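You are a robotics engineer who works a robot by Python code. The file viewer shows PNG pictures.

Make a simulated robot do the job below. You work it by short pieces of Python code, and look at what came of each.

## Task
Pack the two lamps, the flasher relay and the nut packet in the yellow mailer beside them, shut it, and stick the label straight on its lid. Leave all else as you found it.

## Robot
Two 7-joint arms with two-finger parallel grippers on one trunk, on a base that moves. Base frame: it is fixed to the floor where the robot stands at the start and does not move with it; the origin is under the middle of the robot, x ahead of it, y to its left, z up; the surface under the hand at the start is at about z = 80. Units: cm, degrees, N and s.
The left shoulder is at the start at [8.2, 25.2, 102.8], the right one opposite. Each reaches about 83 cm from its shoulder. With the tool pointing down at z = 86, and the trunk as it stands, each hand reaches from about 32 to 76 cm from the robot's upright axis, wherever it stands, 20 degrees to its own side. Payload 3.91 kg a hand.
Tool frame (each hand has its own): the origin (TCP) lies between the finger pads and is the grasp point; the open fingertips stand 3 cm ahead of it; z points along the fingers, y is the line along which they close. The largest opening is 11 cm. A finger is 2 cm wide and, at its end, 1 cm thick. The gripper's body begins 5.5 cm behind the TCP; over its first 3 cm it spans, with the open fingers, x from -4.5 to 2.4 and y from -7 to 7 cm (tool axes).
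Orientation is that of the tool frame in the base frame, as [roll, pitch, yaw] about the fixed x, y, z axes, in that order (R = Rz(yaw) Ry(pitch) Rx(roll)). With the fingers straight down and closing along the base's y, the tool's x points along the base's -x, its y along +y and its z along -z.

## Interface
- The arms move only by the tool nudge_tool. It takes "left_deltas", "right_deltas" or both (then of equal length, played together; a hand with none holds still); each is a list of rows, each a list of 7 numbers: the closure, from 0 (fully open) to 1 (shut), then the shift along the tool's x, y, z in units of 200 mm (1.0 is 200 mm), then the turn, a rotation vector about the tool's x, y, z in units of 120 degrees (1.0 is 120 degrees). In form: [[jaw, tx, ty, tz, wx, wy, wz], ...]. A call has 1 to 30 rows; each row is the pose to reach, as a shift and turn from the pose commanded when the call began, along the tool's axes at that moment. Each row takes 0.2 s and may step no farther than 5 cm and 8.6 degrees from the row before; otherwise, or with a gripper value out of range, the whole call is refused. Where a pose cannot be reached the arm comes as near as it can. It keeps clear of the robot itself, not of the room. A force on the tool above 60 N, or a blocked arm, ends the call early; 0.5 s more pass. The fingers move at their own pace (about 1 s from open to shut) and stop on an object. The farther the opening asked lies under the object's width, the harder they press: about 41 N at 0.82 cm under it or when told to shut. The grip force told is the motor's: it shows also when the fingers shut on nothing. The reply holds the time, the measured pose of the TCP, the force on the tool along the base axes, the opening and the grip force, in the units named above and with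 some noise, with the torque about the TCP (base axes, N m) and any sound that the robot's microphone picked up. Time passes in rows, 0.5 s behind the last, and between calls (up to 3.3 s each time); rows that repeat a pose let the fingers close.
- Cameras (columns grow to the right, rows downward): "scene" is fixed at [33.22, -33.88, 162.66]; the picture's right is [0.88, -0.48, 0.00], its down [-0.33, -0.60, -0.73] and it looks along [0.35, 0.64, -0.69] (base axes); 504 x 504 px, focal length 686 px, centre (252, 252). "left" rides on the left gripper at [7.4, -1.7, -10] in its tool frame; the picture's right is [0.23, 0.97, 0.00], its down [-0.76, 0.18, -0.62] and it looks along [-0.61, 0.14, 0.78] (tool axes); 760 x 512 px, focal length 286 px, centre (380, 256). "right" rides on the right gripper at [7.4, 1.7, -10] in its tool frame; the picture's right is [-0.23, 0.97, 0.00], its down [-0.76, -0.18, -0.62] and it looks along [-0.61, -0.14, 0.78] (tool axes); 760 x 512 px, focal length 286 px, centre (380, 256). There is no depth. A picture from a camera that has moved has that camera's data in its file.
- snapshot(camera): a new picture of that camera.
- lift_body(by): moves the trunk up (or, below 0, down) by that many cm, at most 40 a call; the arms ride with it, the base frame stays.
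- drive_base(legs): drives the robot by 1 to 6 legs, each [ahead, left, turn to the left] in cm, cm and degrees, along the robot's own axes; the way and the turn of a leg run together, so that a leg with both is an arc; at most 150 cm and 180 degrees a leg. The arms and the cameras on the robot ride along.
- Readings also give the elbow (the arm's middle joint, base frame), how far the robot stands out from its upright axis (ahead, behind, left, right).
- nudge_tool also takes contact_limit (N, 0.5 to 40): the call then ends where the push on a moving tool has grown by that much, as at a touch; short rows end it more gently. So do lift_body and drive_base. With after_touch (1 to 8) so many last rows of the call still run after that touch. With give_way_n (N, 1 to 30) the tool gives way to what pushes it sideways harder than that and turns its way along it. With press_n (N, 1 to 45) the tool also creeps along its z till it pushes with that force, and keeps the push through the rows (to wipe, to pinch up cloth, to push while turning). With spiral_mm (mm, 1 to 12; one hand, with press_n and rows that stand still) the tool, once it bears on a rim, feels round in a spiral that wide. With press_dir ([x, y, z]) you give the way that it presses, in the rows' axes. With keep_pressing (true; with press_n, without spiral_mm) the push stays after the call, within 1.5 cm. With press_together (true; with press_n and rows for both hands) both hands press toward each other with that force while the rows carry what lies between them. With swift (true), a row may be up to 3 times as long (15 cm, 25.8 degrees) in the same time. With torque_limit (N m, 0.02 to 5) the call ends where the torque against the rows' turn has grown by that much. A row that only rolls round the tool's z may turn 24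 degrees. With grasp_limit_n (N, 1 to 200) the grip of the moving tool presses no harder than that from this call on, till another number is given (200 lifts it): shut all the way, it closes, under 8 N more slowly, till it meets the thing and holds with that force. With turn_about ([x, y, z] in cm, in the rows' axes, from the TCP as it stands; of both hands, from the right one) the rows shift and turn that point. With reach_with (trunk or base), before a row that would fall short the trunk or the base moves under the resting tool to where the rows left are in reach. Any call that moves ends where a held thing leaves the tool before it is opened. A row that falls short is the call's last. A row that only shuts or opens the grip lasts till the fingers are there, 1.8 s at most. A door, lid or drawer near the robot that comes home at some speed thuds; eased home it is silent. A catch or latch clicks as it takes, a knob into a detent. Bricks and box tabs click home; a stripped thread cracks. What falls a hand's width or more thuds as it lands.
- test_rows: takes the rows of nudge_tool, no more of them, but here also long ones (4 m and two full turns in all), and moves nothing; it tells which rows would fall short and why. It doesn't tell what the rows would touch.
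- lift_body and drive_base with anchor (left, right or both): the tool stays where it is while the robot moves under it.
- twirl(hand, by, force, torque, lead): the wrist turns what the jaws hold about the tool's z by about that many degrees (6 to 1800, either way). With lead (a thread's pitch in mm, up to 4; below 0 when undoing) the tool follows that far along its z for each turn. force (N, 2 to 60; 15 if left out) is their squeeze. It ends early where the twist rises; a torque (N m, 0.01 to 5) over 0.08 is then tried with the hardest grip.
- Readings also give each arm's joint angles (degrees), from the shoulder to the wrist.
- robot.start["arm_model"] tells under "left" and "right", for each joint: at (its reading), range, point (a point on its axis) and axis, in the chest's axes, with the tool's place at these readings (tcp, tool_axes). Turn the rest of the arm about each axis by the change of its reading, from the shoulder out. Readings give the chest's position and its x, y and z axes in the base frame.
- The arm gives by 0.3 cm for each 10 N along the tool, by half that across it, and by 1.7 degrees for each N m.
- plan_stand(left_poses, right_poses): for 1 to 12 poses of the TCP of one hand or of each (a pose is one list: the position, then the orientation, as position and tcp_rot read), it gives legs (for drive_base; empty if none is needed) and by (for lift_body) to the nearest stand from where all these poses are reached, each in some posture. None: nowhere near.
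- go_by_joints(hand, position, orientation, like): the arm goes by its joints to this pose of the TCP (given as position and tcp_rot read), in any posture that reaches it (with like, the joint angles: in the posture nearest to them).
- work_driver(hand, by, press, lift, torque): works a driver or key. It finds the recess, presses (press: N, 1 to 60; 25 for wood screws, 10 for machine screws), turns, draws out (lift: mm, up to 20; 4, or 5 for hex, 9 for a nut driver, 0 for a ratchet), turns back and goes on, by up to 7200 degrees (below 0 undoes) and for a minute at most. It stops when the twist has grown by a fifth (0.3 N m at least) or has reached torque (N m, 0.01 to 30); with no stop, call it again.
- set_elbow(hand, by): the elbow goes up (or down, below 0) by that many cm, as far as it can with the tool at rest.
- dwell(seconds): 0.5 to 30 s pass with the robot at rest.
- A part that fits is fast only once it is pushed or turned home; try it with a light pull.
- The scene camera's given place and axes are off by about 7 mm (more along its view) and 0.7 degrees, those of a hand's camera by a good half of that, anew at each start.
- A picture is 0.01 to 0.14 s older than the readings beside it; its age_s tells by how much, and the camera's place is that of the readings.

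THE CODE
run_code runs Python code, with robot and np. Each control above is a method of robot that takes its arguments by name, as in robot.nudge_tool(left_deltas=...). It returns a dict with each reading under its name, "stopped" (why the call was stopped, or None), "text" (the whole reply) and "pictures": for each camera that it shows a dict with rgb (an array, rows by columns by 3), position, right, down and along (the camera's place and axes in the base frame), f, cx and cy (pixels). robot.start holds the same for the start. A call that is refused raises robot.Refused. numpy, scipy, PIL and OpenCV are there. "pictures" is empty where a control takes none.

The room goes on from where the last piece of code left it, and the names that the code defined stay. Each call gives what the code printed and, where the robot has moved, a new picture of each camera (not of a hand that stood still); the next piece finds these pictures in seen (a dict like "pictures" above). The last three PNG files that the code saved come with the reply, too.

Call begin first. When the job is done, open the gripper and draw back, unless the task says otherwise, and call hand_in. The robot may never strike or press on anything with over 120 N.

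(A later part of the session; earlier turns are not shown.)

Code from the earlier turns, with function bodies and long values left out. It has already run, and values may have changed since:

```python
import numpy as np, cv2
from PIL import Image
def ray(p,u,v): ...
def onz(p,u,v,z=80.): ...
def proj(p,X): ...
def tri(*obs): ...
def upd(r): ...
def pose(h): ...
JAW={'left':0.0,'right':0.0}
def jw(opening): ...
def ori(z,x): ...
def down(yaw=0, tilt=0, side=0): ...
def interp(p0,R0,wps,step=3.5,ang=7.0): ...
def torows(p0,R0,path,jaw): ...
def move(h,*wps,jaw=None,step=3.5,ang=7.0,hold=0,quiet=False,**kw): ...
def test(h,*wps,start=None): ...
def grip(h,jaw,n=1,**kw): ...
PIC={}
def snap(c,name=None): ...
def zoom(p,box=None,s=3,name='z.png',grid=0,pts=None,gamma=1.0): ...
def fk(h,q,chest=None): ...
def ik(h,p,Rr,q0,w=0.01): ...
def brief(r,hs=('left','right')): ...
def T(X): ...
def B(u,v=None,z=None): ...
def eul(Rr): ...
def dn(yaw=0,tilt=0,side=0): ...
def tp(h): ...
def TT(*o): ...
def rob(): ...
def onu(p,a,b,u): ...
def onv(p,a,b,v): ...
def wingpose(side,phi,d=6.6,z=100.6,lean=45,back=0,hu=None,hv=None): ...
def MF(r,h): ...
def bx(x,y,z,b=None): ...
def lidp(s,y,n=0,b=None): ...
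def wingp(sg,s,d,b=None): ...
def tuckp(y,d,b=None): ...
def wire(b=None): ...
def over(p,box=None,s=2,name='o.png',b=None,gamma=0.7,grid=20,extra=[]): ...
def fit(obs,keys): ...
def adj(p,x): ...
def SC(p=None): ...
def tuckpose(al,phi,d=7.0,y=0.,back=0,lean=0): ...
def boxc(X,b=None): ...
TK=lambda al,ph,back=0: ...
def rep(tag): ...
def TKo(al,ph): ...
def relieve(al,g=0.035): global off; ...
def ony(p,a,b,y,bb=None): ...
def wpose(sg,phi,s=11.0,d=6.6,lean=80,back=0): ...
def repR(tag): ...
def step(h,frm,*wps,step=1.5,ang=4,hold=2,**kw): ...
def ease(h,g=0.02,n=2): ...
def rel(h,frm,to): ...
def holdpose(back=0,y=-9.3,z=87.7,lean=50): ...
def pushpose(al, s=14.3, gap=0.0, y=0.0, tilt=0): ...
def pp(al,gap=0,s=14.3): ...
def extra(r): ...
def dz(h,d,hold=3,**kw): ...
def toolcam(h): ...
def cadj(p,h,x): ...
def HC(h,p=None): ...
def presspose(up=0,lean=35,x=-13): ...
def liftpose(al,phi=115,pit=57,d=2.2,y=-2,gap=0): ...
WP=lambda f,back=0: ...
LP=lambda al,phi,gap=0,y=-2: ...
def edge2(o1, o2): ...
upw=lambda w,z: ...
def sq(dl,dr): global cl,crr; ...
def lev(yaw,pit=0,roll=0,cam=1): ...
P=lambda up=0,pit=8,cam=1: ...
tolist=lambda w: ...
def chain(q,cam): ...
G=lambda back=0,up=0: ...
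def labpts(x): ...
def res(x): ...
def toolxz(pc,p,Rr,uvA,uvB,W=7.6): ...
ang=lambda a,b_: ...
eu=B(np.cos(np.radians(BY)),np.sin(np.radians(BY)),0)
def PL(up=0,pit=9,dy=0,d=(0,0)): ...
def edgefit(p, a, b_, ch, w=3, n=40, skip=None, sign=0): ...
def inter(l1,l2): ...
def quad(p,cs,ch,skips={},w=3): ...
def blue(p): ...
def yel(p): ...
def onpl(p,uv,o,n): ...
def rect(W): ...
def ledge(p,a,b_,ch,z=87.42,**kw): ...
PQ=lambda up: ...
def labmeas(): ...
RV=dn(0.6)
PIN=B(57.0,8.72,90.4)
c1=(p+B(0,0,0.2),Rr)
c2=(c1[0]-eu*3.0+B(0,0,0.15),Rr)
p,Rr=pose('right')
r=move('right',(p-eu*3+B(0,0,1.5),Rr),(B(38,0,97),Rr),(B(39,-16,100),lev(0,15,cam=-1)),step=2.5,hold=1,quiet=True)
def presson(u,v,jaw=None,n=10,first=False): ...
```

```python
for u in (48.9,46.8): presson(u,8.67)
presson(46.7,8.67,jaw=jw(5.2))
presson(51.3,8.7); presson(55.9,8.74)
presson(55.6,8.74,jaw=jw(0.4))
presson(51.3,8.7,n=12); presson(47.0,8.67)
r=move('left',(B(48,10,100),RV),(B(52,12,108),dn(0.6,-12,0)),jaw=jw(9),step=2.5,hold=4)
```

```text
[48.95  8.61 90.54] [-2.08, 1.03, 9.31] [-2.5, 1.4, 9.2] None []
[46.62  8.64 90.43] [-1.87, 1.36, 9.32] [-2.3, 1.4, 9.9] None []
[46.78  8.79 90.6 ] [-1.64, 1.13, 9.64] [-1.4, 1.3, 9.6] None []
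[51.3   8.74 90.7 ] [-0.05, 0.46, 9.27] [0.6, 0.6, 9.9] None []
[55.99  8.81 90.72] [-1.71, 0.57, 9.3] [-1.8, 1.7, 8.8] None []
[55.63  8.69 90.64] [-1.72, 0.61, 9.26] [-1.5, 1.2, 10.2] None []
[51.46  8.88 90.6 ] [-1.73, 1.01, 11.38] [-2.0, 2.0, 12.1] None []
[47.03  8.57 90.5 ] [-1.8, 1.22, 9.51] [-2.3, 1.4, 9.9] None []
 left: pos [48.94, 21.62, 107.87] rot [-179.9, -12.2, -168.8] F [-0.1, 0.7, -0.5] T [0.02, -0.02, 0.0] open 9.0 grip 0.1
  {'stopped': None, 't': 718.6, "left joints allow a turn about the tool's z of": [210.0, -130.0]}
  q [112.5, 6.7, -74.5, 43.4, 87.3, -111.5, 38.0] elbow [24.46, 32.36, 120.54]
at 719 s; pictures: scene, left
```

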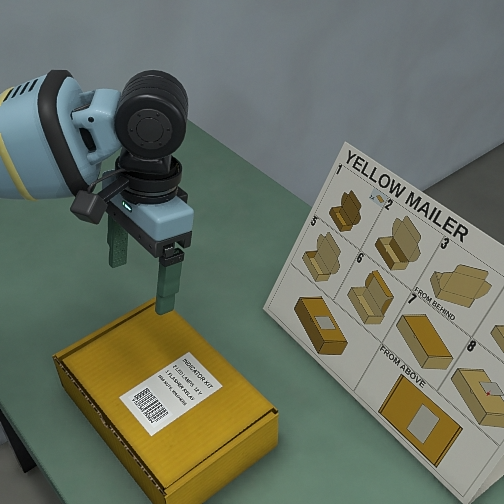

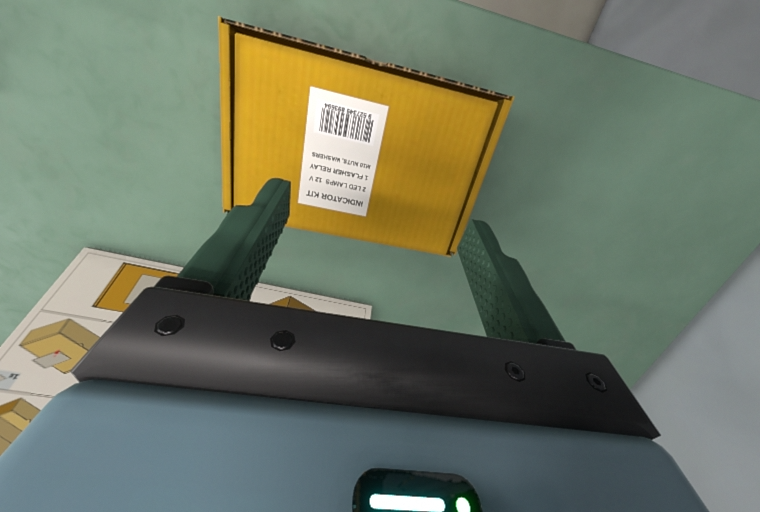

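```python
def final():
    ps=SC();pl=HC('left');out={}
    K=[B(45.7,12.45,87.6),B(45.8,4.8,87.6),B(57.2,4.9,87.6),B(57.1,12.55,87.6)]
    cs=quad(ps,[(119.8,398.7),(151.5,437),(221.2,387.3),(187.3,352.5)],blue(ps),w=3)
    print('scene label',rect(np.array([T(onz(ps,*c,87.6)) for c in cs])))
    print('scene back',ledge(ps,(185,322),(271,407),yel(ps),z=87.6),'left side',ledge(ps,(52,356),(150,300),yel(ps),z=87.6))
    c2=quad(pl,[proj(pl,k) for k in K],blue(pl),w=4)
    print('left label',rect(np.array([T(onz(pl,*c,87.6)) for c in c2])))
    print('left back',ledge(pl,proj(pl,B(60.05,6,87.6)),proj(pl,B(59.9,22,87.6)),yel(pl),z=87.6),'right side',ledge(pl,proj(pl,B(43,-3.2,87.5)),proj(pl,B(59,-3.05,87.5)),yel(pl),z=87.6))
    return ps,pl
ps,pl=final()
r=move('left',(B(51.3,8.7,96),RV),(B(51.3,8.7,91.6),RV),jaw=jw(0.4),step=2,hold=3,quiet=True)
step('left',(B(51.3,8.7,91.6),RV),(B(51.3,8.7,90.0),RV),step=0.15,hold=2,contact_limit=2)
r=upd(robot.nudge_tool(left_deltas=[[JAW['left'],0,0,0,0,0,0]]*4,press_n=3)); print(tp('left'),r['left_contact_force'])
rows=[[JAW['left'],0,0.004*i,0,0,0,0] for i in range(1,11)]; rows+= [rows[-1]]*2
r=upd(robot.nudge_tool(left_deltas=rows,press_n=3)); print(tp('left'),r['left_contact_force'],r.get('left_mean force'))
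p,Rr=pose('left');step('left',(p,Rr),(p+B(0,0,1.5),Rr),step=0.3,hold=1)
r=move('left',(B(50,10,100),RV),(B(52,12,108),dn(0.6,-12,0)),jaw=jw(9),step=2.5,hold=4,quiet=True)
ps,pl=final()
zoom(pl,(200,0,530,270),3.6,'z.png')
```

```text
scene label {'c': array([51.8 ,  8.25, 87.6 ]), 'yaw': array([1.95, 1.83, 0.82, 0.83]), 'size': array([ 7.64,  7.67, 11.57, 11.57])}
scene back (np.float64(0.94), array([60.62,  7.26, 87.6 ])) left side (np.float64(1.08), array([50.3 , 23.96, 87.6 ]))
left label {'c': array([51.7 ,  8.71, 87.6 ]), 'yaw': array([0.52, 0.06, 0.36, 0.38]), 'size': array([ 7.55,  7.64, 11.41, 11.41])}
left back (np.float64(0.53), array([60.26, 13.81, 87.6 ])) right side (np.float64(0.61), array([50.4 , -3.07, 87.6 ]))
[51.14  8.75 90.63] [-0.2, 0.4, 3.7]
[51.12  9.54 90.71] [0.2, -1.0, 1.6] [0.43, -1.12, 2.04]
scene label {'c': array([51.8 ,  8.23, 87.6 ]), 'yaw': array([1.97, 1.88, 0.8 , 0.8 ]), 'size': array([ 7.65,  7.67, 11.58, 11.58])}
scene back (np.float64(0.93), array([60.62,  7.26, 87.6 ])) left side (np.float64(1.04), array([50.3 , 23.93, 87.6 ]))
left label {'c': array([51.64,  8.82, 87.6 ]), 'yaw': array([0.53, 0.06, 0.37, 0.4 ]), 'size': array([ 7.54,  7.64, 11.4 , 11.41])}
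left back (np.float64(0.58), array([60.24, 13.81, 87.6 ])) right side (np.float64(0.59), array([50.13, -2.95, 87.6 ]))
at 732 s; pictures: scene, z.png
```

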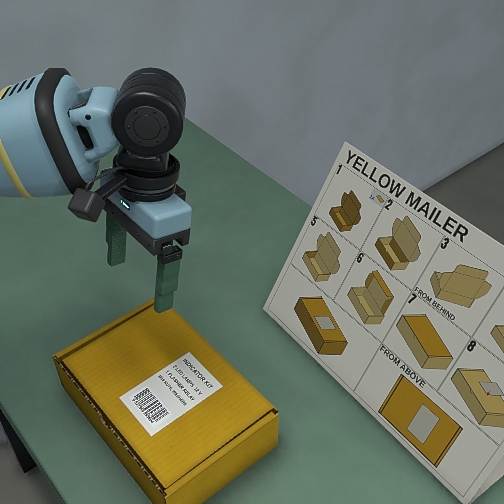

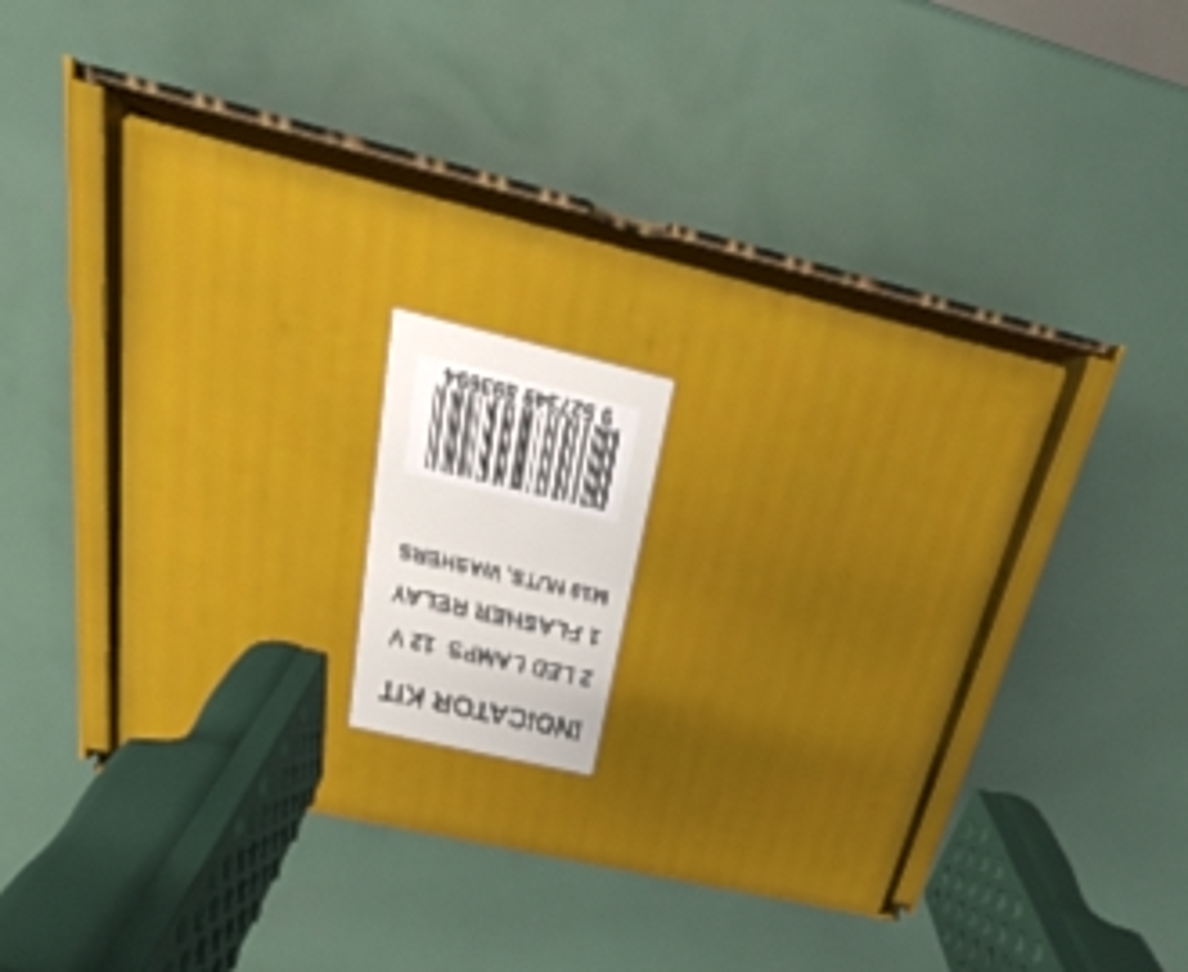

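```python
r=move('left',(B(45,18,106),RV),jaw=jw(8),step=3,hold=1,quiet=True)
w=[(B(37,-30,103),lev(0,30,cam=-1)),(B(36,-28,104),dn(45,10)),(B(34,-20,103),RV)]
r=test('right',*w)
if 'every' in r['text']:
    r=move('right',*w,jaw=jw(8),step=3,ang=6,hold=2)
    r=upd(robot.drive_base(legs=[[8,5,0]])); print(r['stopped'],rob(),tp('left'),tp('right'),extra(r))
    yv=0.6; ex=B(np.cos(np.radians(yv)),np.sin(np.radians(yv)),0)
    Lb=(B(60.4+0.94+0.7,11.4,88.8),RV); Rf=(B(42.5-0.94-0.7,9.4,88.8),RV)
    test('left',upw(Lb,12),Lb); test('right',upw(Rf,12),Rf)
```

```text
right hand would fall short: row 1, 2 (row 1: joint 4 at its end (1 is at the shoulder); short by 6.0 cm and 6.0 degrees; another posture of the arm reaches the last pose; with reach_with the robot looks for a place from which the rows are in reach)
at 733 s; pictures: scene, left
```

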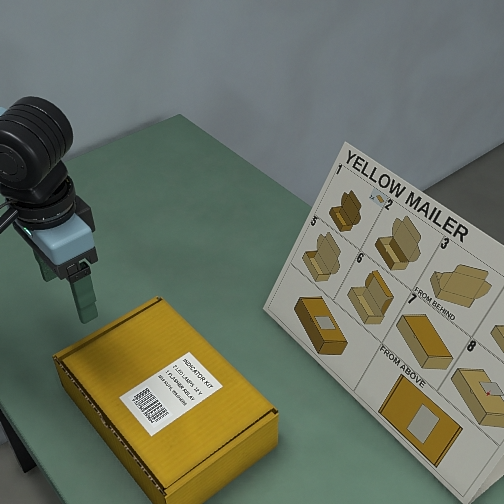

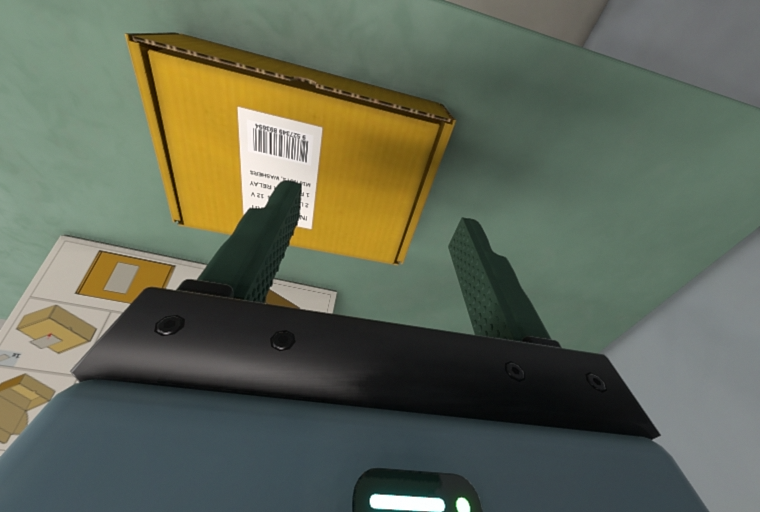

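```python
for w in ([(B(48,-20,101),lev(0,30,cam=-1)),(B(44,-22,102),dn(70,10)),(B(38,-20,103),RV)],
          [(B(50,-24,101),lev(0,40,cam=-1)),(B(44,-28,103),dn(90,0)),(B(38,-20,103),RV)]):
    r=test('right',*w)
    if 'every' in r['text']: break
if 'every' in r['text']:
    r=move('right',*w,jaw=jw(8),step=3,ang=6,hold=2)
    r=upd(robot.drive_base(legs=[[8,5,0]])); print(r['stopped'],rob(),tp('left'),tp('right'),extra(r))
    yv=0.6; ex=B(np.cos(np.radians(yv)),np.sin(np.radians(yv)),0)
    Lb=(B(60.4+0.94+0.7,11.4,88.8),RV); Rf=(B(42.5-0.94-0.7,9.4,88.8),RV)
    test('left',upw(Lb,12),Lb); test('right',upw(Rf,12),Rf)
```

```text
every row is in reach
 right: pos [40.98, -12.54, 103.01] rot [-179.8, 0.1, -168.6] F [0.8, 0.1, -0.5] T [-0.03, -0.01, -0.03] open 8.05 grip 0.0
  {'stopped': None, 't': 738.9, "right joints allow a turn about the tool's z of": [100.0, -230.0]}
  q [103.7, 45.6, -76.3, 110.3, 88.3, -99.9, 63.9] elbow [30.2, -40.96, 116.74]
None [-0.52  5.81  0.5 ] [ 52.74  23.02 106.  ] [ 45.79 -14.94 103.  ] []
every row is in reach
every row is in reach
at 741 s; pictures: scene, right, left
```

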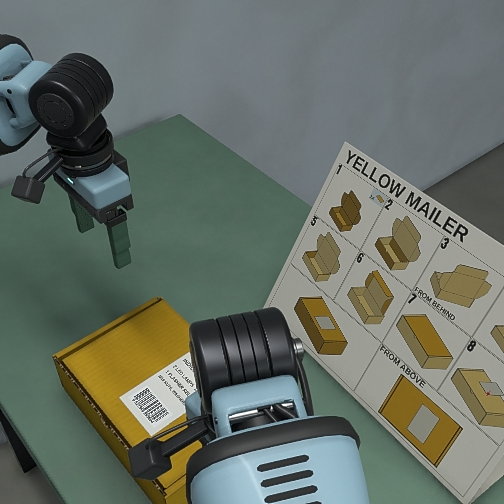

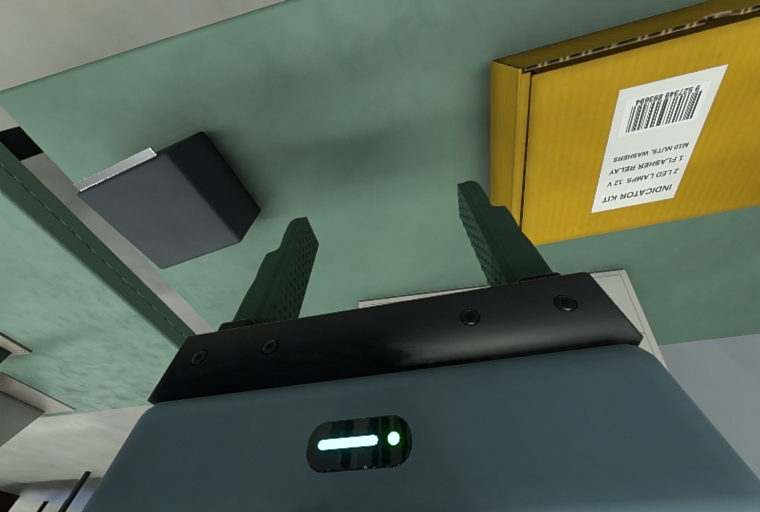

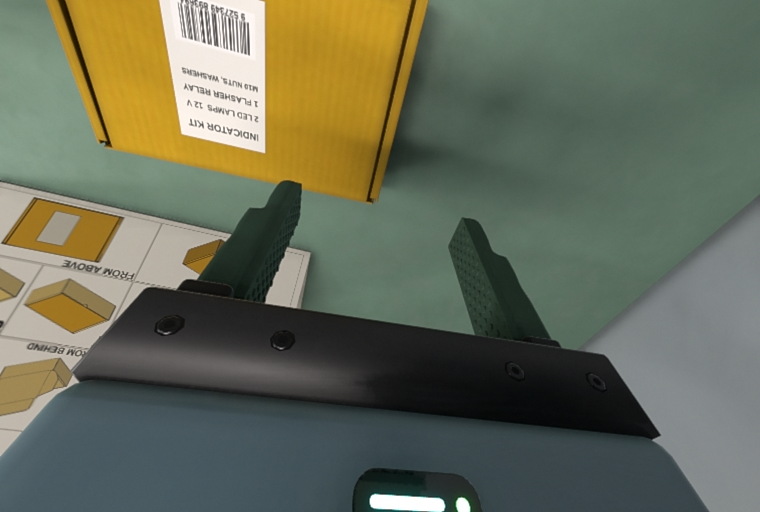

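```python
r=move('left',upw(Lb,12),upw(Lb,4),step=3,hold=2,quiet=True)
r=move('right',upw(Rf,12),upw(Rf,4),step=3,hold=2,quiet=True)
r1=move('left',Lb,step=0.7,hold=2,contact_limit=4)
r2=move('right',Rf,step=0.7,hold=2,contact_limit=4)
cl=Lb; crr=Rf
if not r1['stopped'] and not r2['stopped']:
    for d in (0.4,0.2,0.15,0.12,0.1,0.1,0.1):
        Fl,Fr=sq(d,d)
        gap=(pose('left')[0]-pose('right')[0])@ex; print('span',round(gap,2))
        if min(Fl,-Fr)>5.5 or gap<19.68: break
```

```text
left: pos [58.75, 22.95, 88.88] rot [-179.9, 0.0, -168.8] F [-0.5, 1.0, 0.1] T [-0.02, -0.02, 0.01] open 7.96 grip 0.0
  {'stopped': None, 't': 748.4, "left joints allow a turn about the tool's z of": [210.0, -130.0]}
  q [98.6, 0.3, -87.2, 40.1, 80.2, -82.5, 40.1] elbow [30.49, 35.0, 112.15]
 right: pos [38.44, 17.01, 88.87] rot [-179.9, 0.1, -168.6] F [-0.7, 0.6, 0.5] T [0.02, 0.02, 0.02] open 8.05 grip 0.0
  {'stopped': None, 't': 750.5, "right joints allow a turn about the tool's z of": [100.0, -260.0]}
  q [93.6, 8.5, -90.3, 94.9, 73.0, -88.8, 86.4] elbow [39.53, -13.53, 109.66]
L 2.21 -0.3 R -18.16 -0.2 [] None
span 20.37
L 2.02 -0.3 R -18.02 -2.1 [] None
span 20.04
L 1.97 3.8 R -17.97 -5.9 [] None
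span 19.94
L 1.8 4.2 R -17.91 -6.3 [] None
span 19.71
L 1.83 4.2 R -17.86 -6.5 [] None
span 19.68
L 1.77 7.5 R -17.71 -8.9 [] None
span 19.48
at 757 s; pictures: scene, right, left
```

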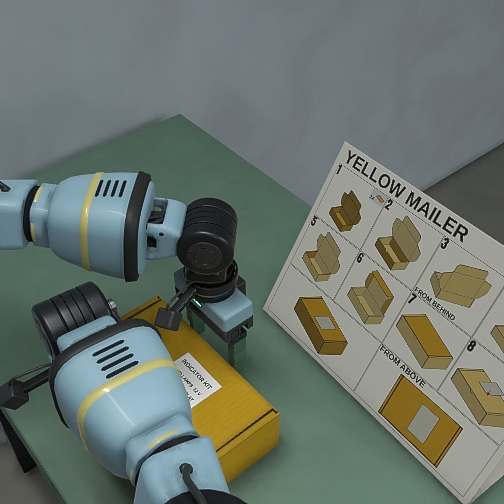

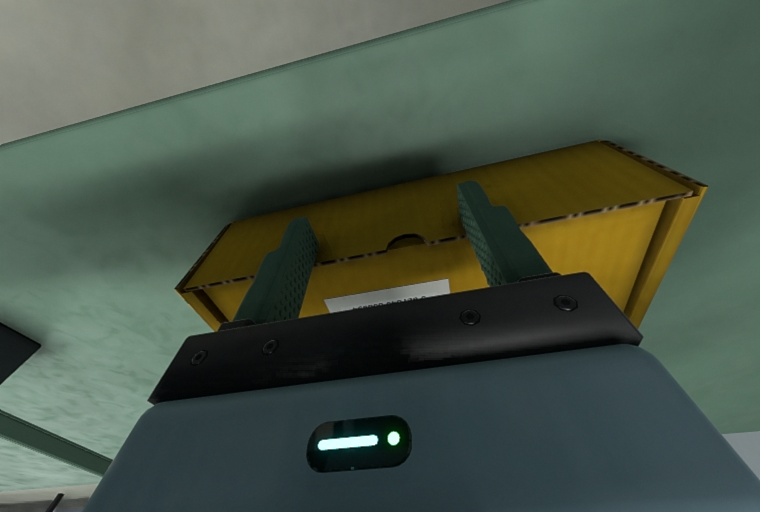

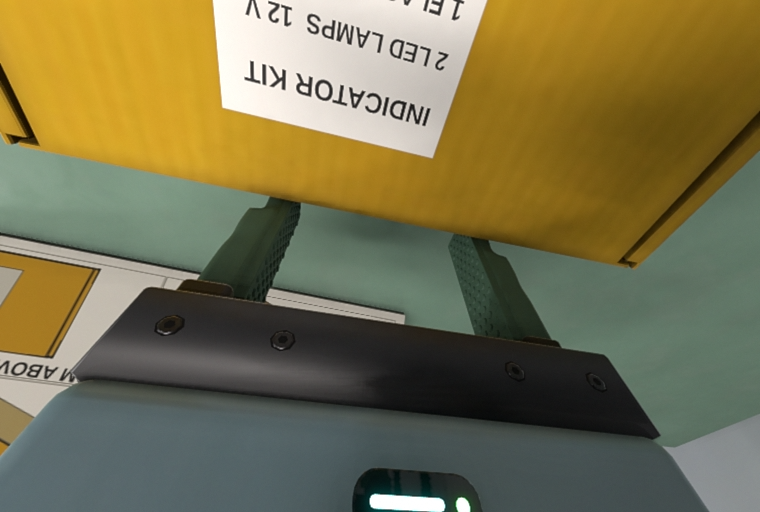

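```python
sq(-0.3,-0.3); sq(-0.8,-0.8)
r=move('right',upw(crr,4),upw(crr,12),(B(38,-20,104),RV),jaw=0.0,step=3,hold=1)
r=move('left',upw(cl,4),upw(cl,13),(B(52,12,108),dn(0.6,-12,0)),jaw=0.0,step=3,hold=4)
ps,pl=final()
zoom(pl,(200,0,530,270),3.6,'z.png')
r=move('left',(B(40,32,110),dn(0,0,-10)),step=3,hold=2)
a=snap('scene','F0')
r=upd(robot.dwell(seconds=20)); print(extra(r))
b_=snap('scene','F1')
zoom(SC(b_),(30,280,290,504),4.5,'z2.png',gamma=0.85)
d=np.abs(cv2.GaussianBlur(a['rgb'].astype(float),(0,0),1)-cv2.GaussianBlur(b_['rgb'].astype(float),(0,0),1))[290:,45:285].max(2);print(d.max(),(d>15).sum())
```

```text
L 1.88 0.1 R -17.71 -0.3 [] None
L 2.64 -0.1 R -18.5 -0.3 [] None
 right: pos [41.13, -12.28, 103.97] rot [-179.9, -0.4, -168.5] F [-0.5, 0.6, -0.1] T [0.03, 0.02, 0.01] open 11.0 grip 0.1
  {'stopped': None, 't': 762.9, "right joints allow a turn about the tool's z of": [100.0, -230.0]}
  q [101.7, 60.1, -71.8, 127.5, 93.0, -101.1, 66.7] elbow [32.24, -41.45, 117.12]
 left: pos [48.69, 21.55, 108.2] rot [179.8, -12.1, -168.5] F [-0.7, 0.9, 0.5] T [0.01, 0.01, -0.03] open 11.0 grip 0.1
  {'stopped': None, 't': 765.9, "left joints allow a turn about the tool's z of": [230.0, -110.0]}
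  q [115.4, 13.1, -83.7, 71.0, 102.5, -104.7, 60.5] elbow [29.6, 42.3, 122.55]
scene label {'c': array([51.68,  8.19, 87.6 ]), 'yaw': array([ 1.94,  2.92, -0.26,  0.74]), 'size': array([ 7.81,  7.61, 11.54, 11.68])}
scene back (np.float64(1.0), array([60.54,  7.24, 87.6 ])) left side (np.float64(0.86), array([50.3 , 23.92, 87.6 ]))
left label {'c': array([51.58,  8.74, 87.6 ]), 'yaw': array([ 0.37, -0.05,  0.22,  0.24]), 'size': array([ 7.58,  7.66, 11.45, 11.45])}
left back (np.float64(0.49), array([60.23, 13.81, 87.6 ])) right side (np.float64(0.49), array([49.9 , -3.06, 87.6 ]))
 left: pos [33.12, 38.93, 109.79] rot [-170.0, 0.0, -169.2] F [0.0, 0.1, -1.0] T [0.02, 0.0, 0.0] open 11.0 grip 0.1
  {'stopped': None, 't': 768.2, "left joints allow a turn about the tool's z of": [230.0, -110.0]}
  q [112.4, 62.0, -74.8, 120.4, 104.5, -95.3, 60.1] elbow [10.65, 62.04, 120.63]
[]
41.13109086956429 562
at 788 s; pictures: scene, right, left, z.png, z2.png
```

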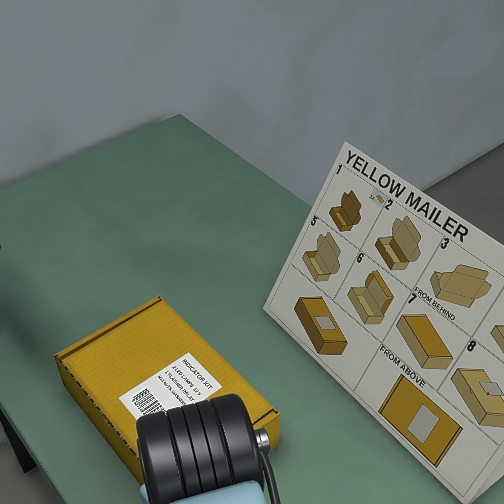

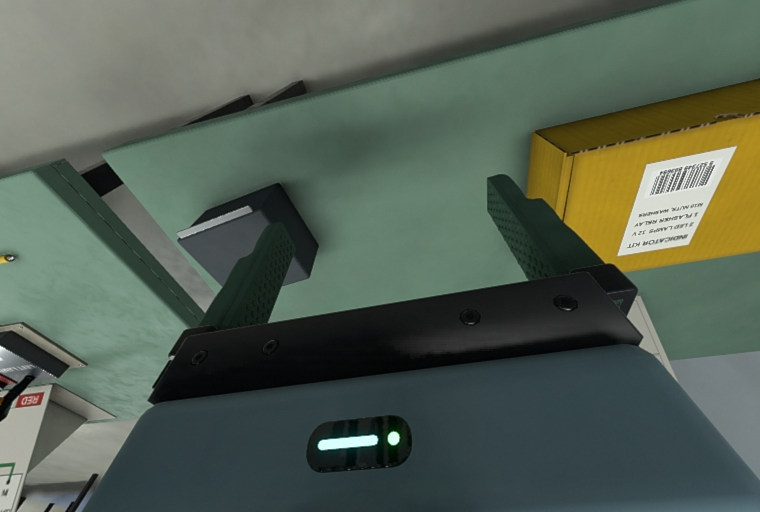

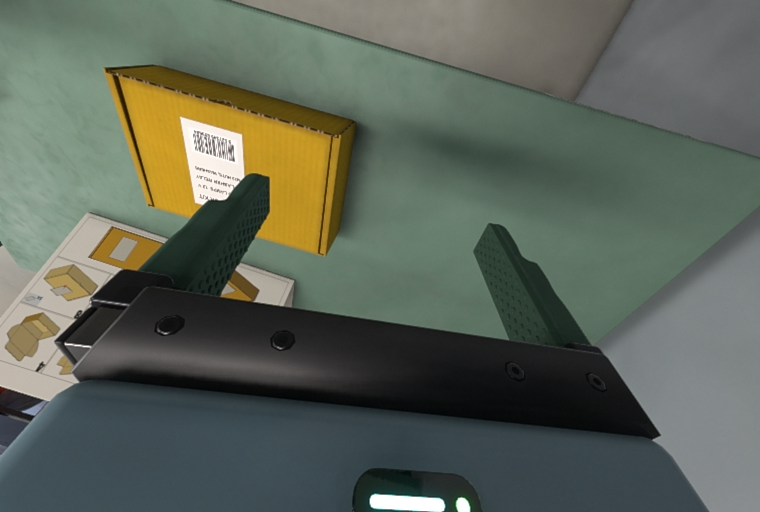

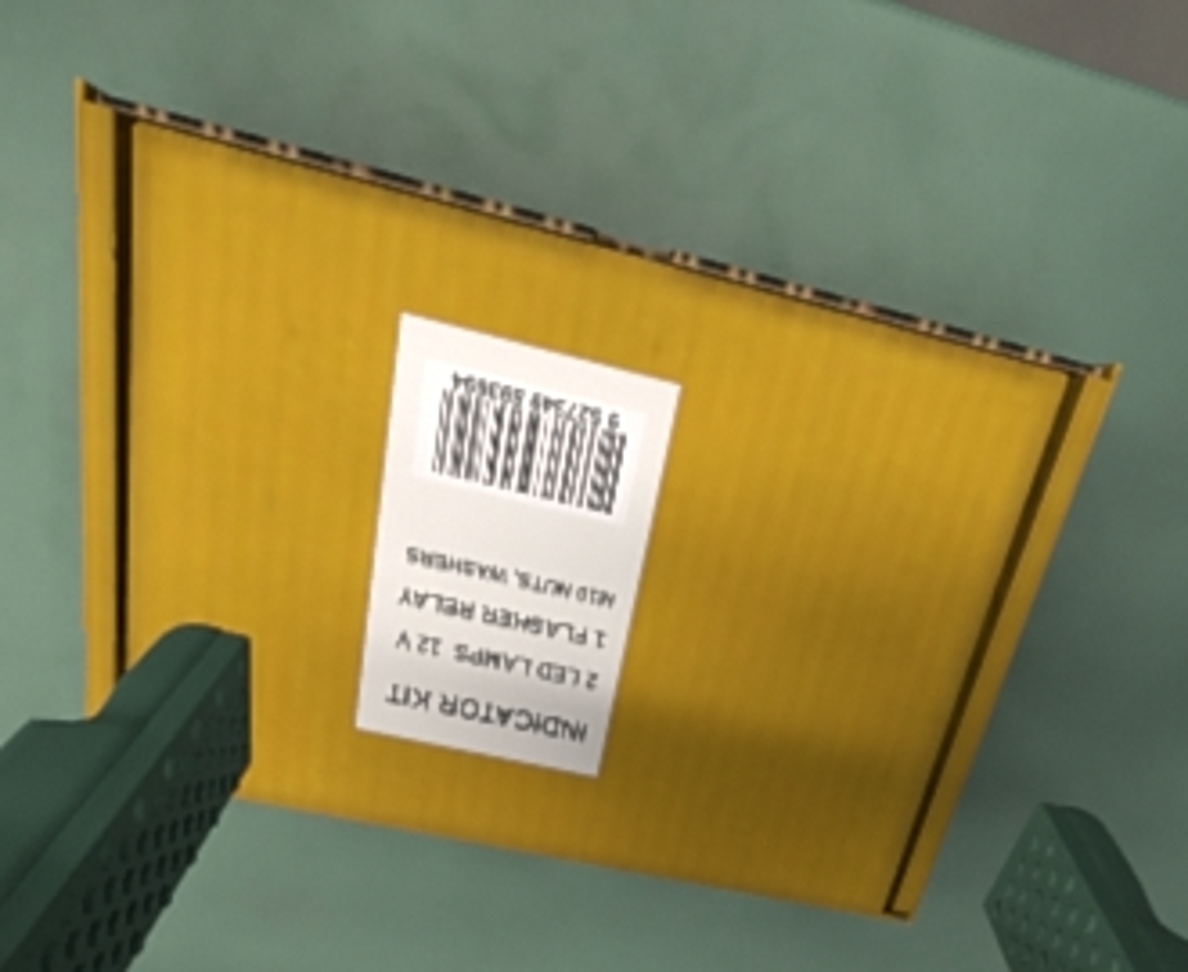

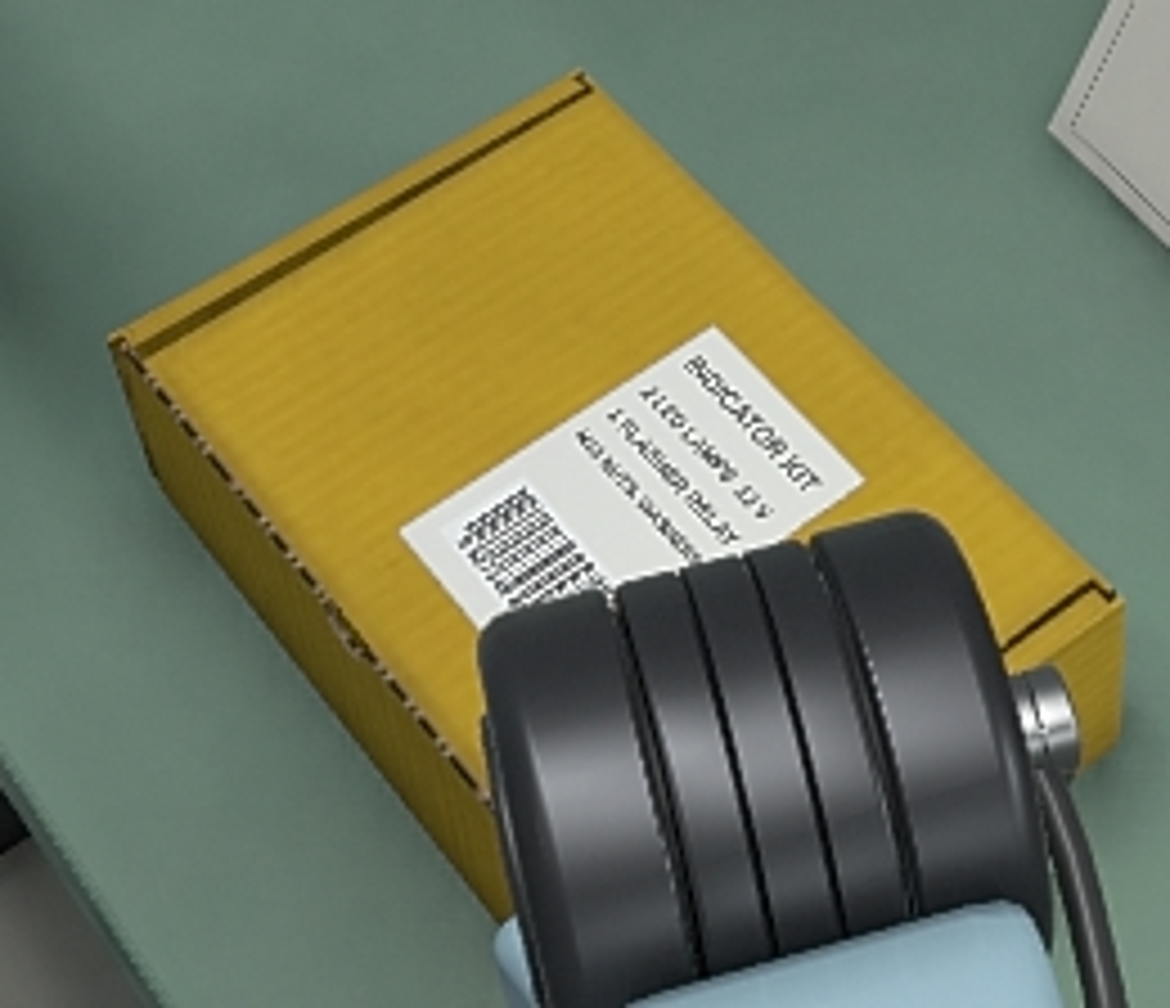

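```python
r=move('right',(B(38,-30,106),RV),step=3,hold=1,quiet=True)
r=upd(robot.drive_base(legs=[[-10,-4,0]])); print(r['stopped'],rob(),tp('left'),tp('right'),extra(r))
r=upd(robot.dwell(seconds=5))
f=snap('scene','F2')
g=lambda p:cv2.GaussianBlur(p['rgb'].astype(float),(0,0),1)
d=np.abs(g(f)-g(PIC['F0'])*g(f).mean()/g(PIC['F0']).mean())[290:390,45:240].max(2);print('box change',d.max())
s0=SC(robot.start['pictures']['scene']); ps=SC(f)
print('back right corner then/now',T(onz(SC(PIC['S0']),264.5,423,87.45)).round(1),T(onz(ps,280,413.5,87.45)).round(1))
Image.fromarray(np.concatenate([s0['rgb'],ps['rgb']],1)).save('z.png')
zoom(ps,(30,280,290,504),4.5,'z2.png',gamma=0.85)
pr=HC('right'); zoom(pr,None,1.5,'z3.png',pts=[B(41.38,-35.52,87.3),B(42.8,-45.3,87.3)])
```

```text
None [-10.45   2.09   0.2 ] [ 29.94  27.85 109.65] [ 27.96 -34.26 106.  ] []
box change 28.75287949484415
back right corner then/now [58.3 -3.2 87.4] [60.8 -3.4 87.4]
at 796 s; pictures: scene, right, left, z.png, z2.png, z3.png
```

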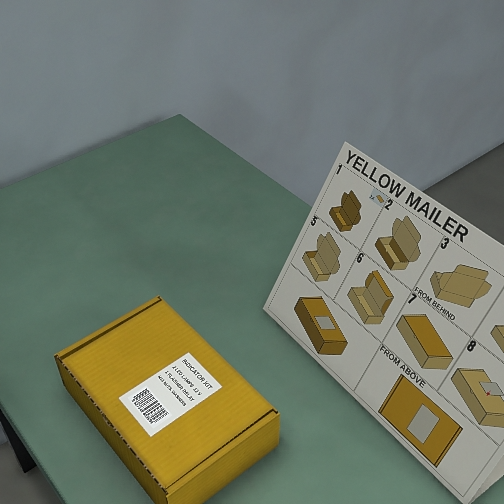

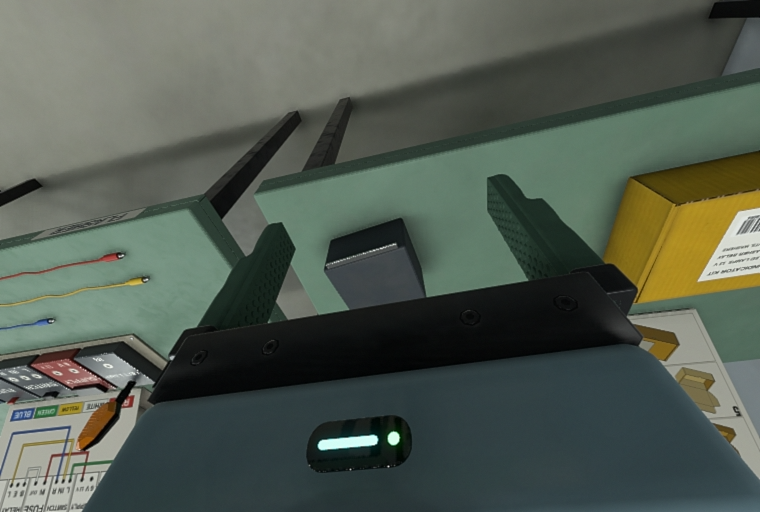

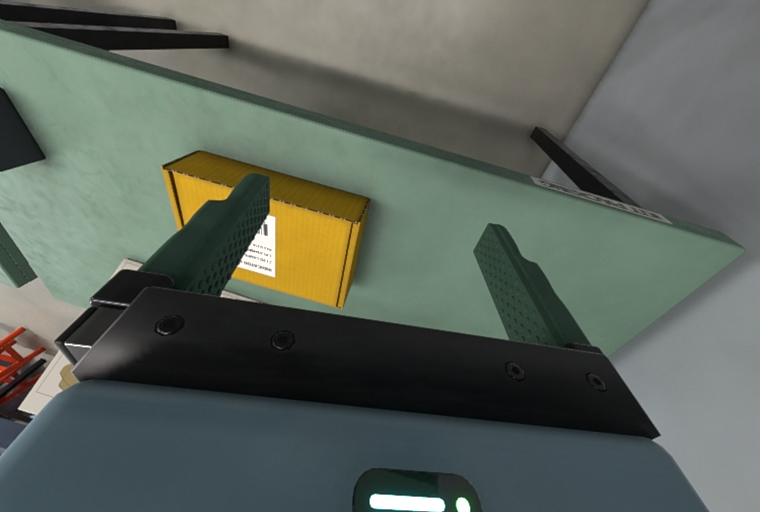

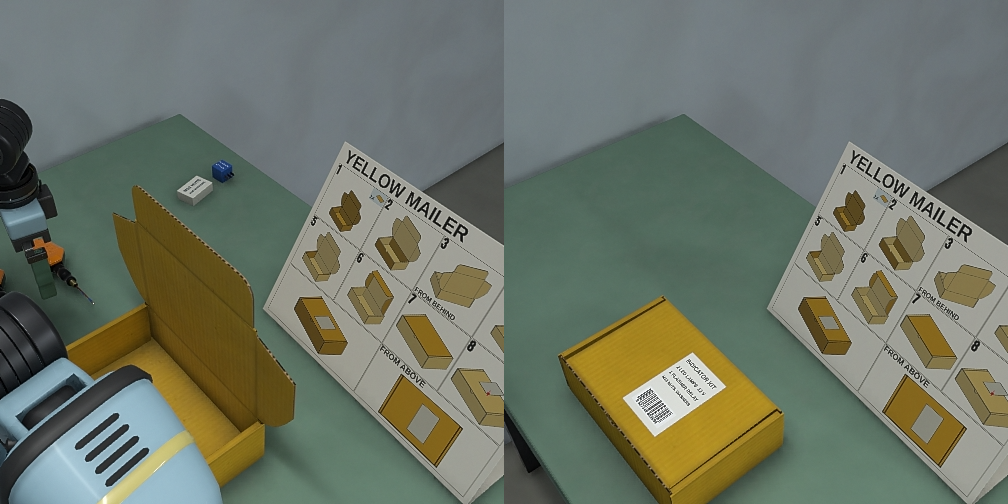

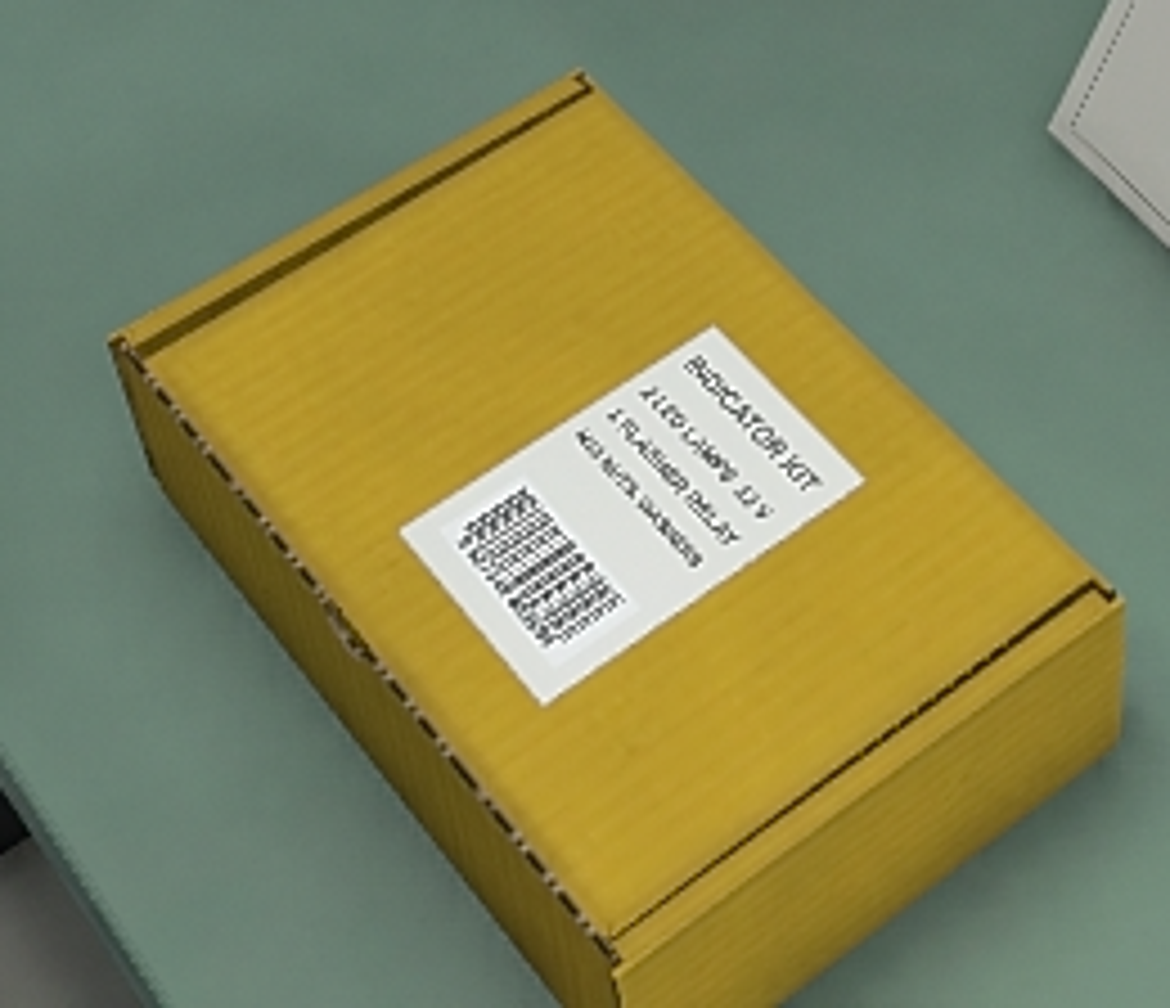

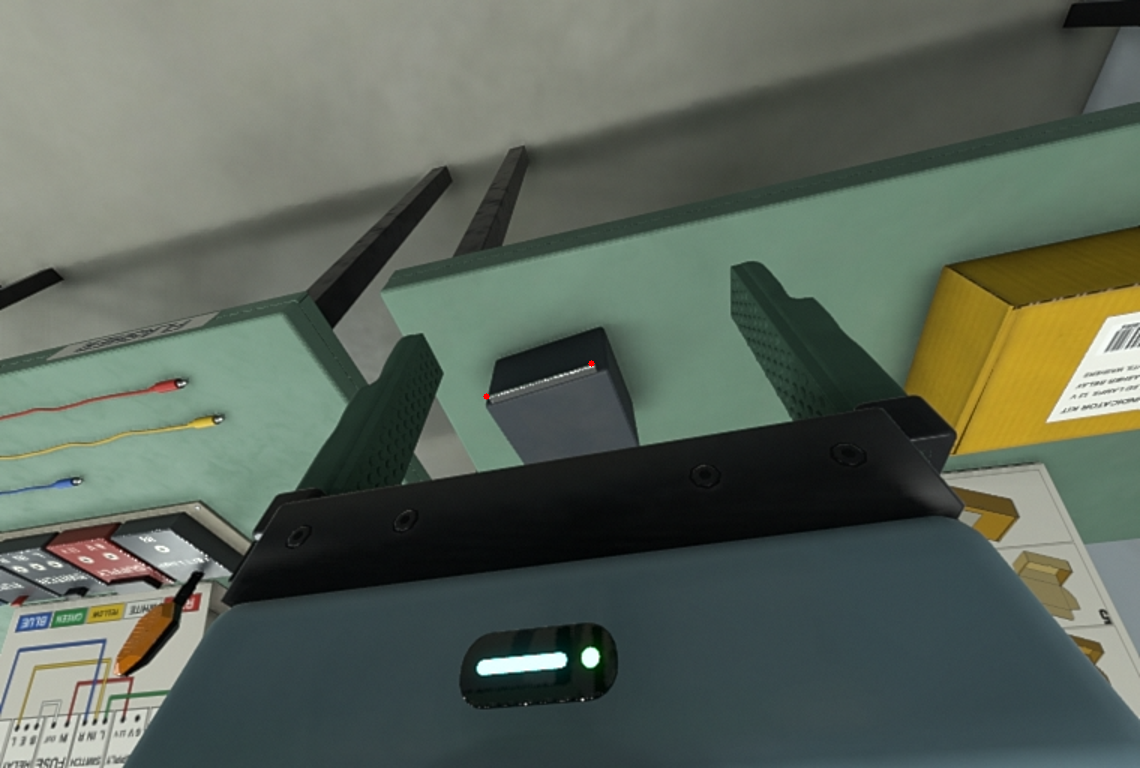

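Request:
hand_in()

```text
Handed in.
```

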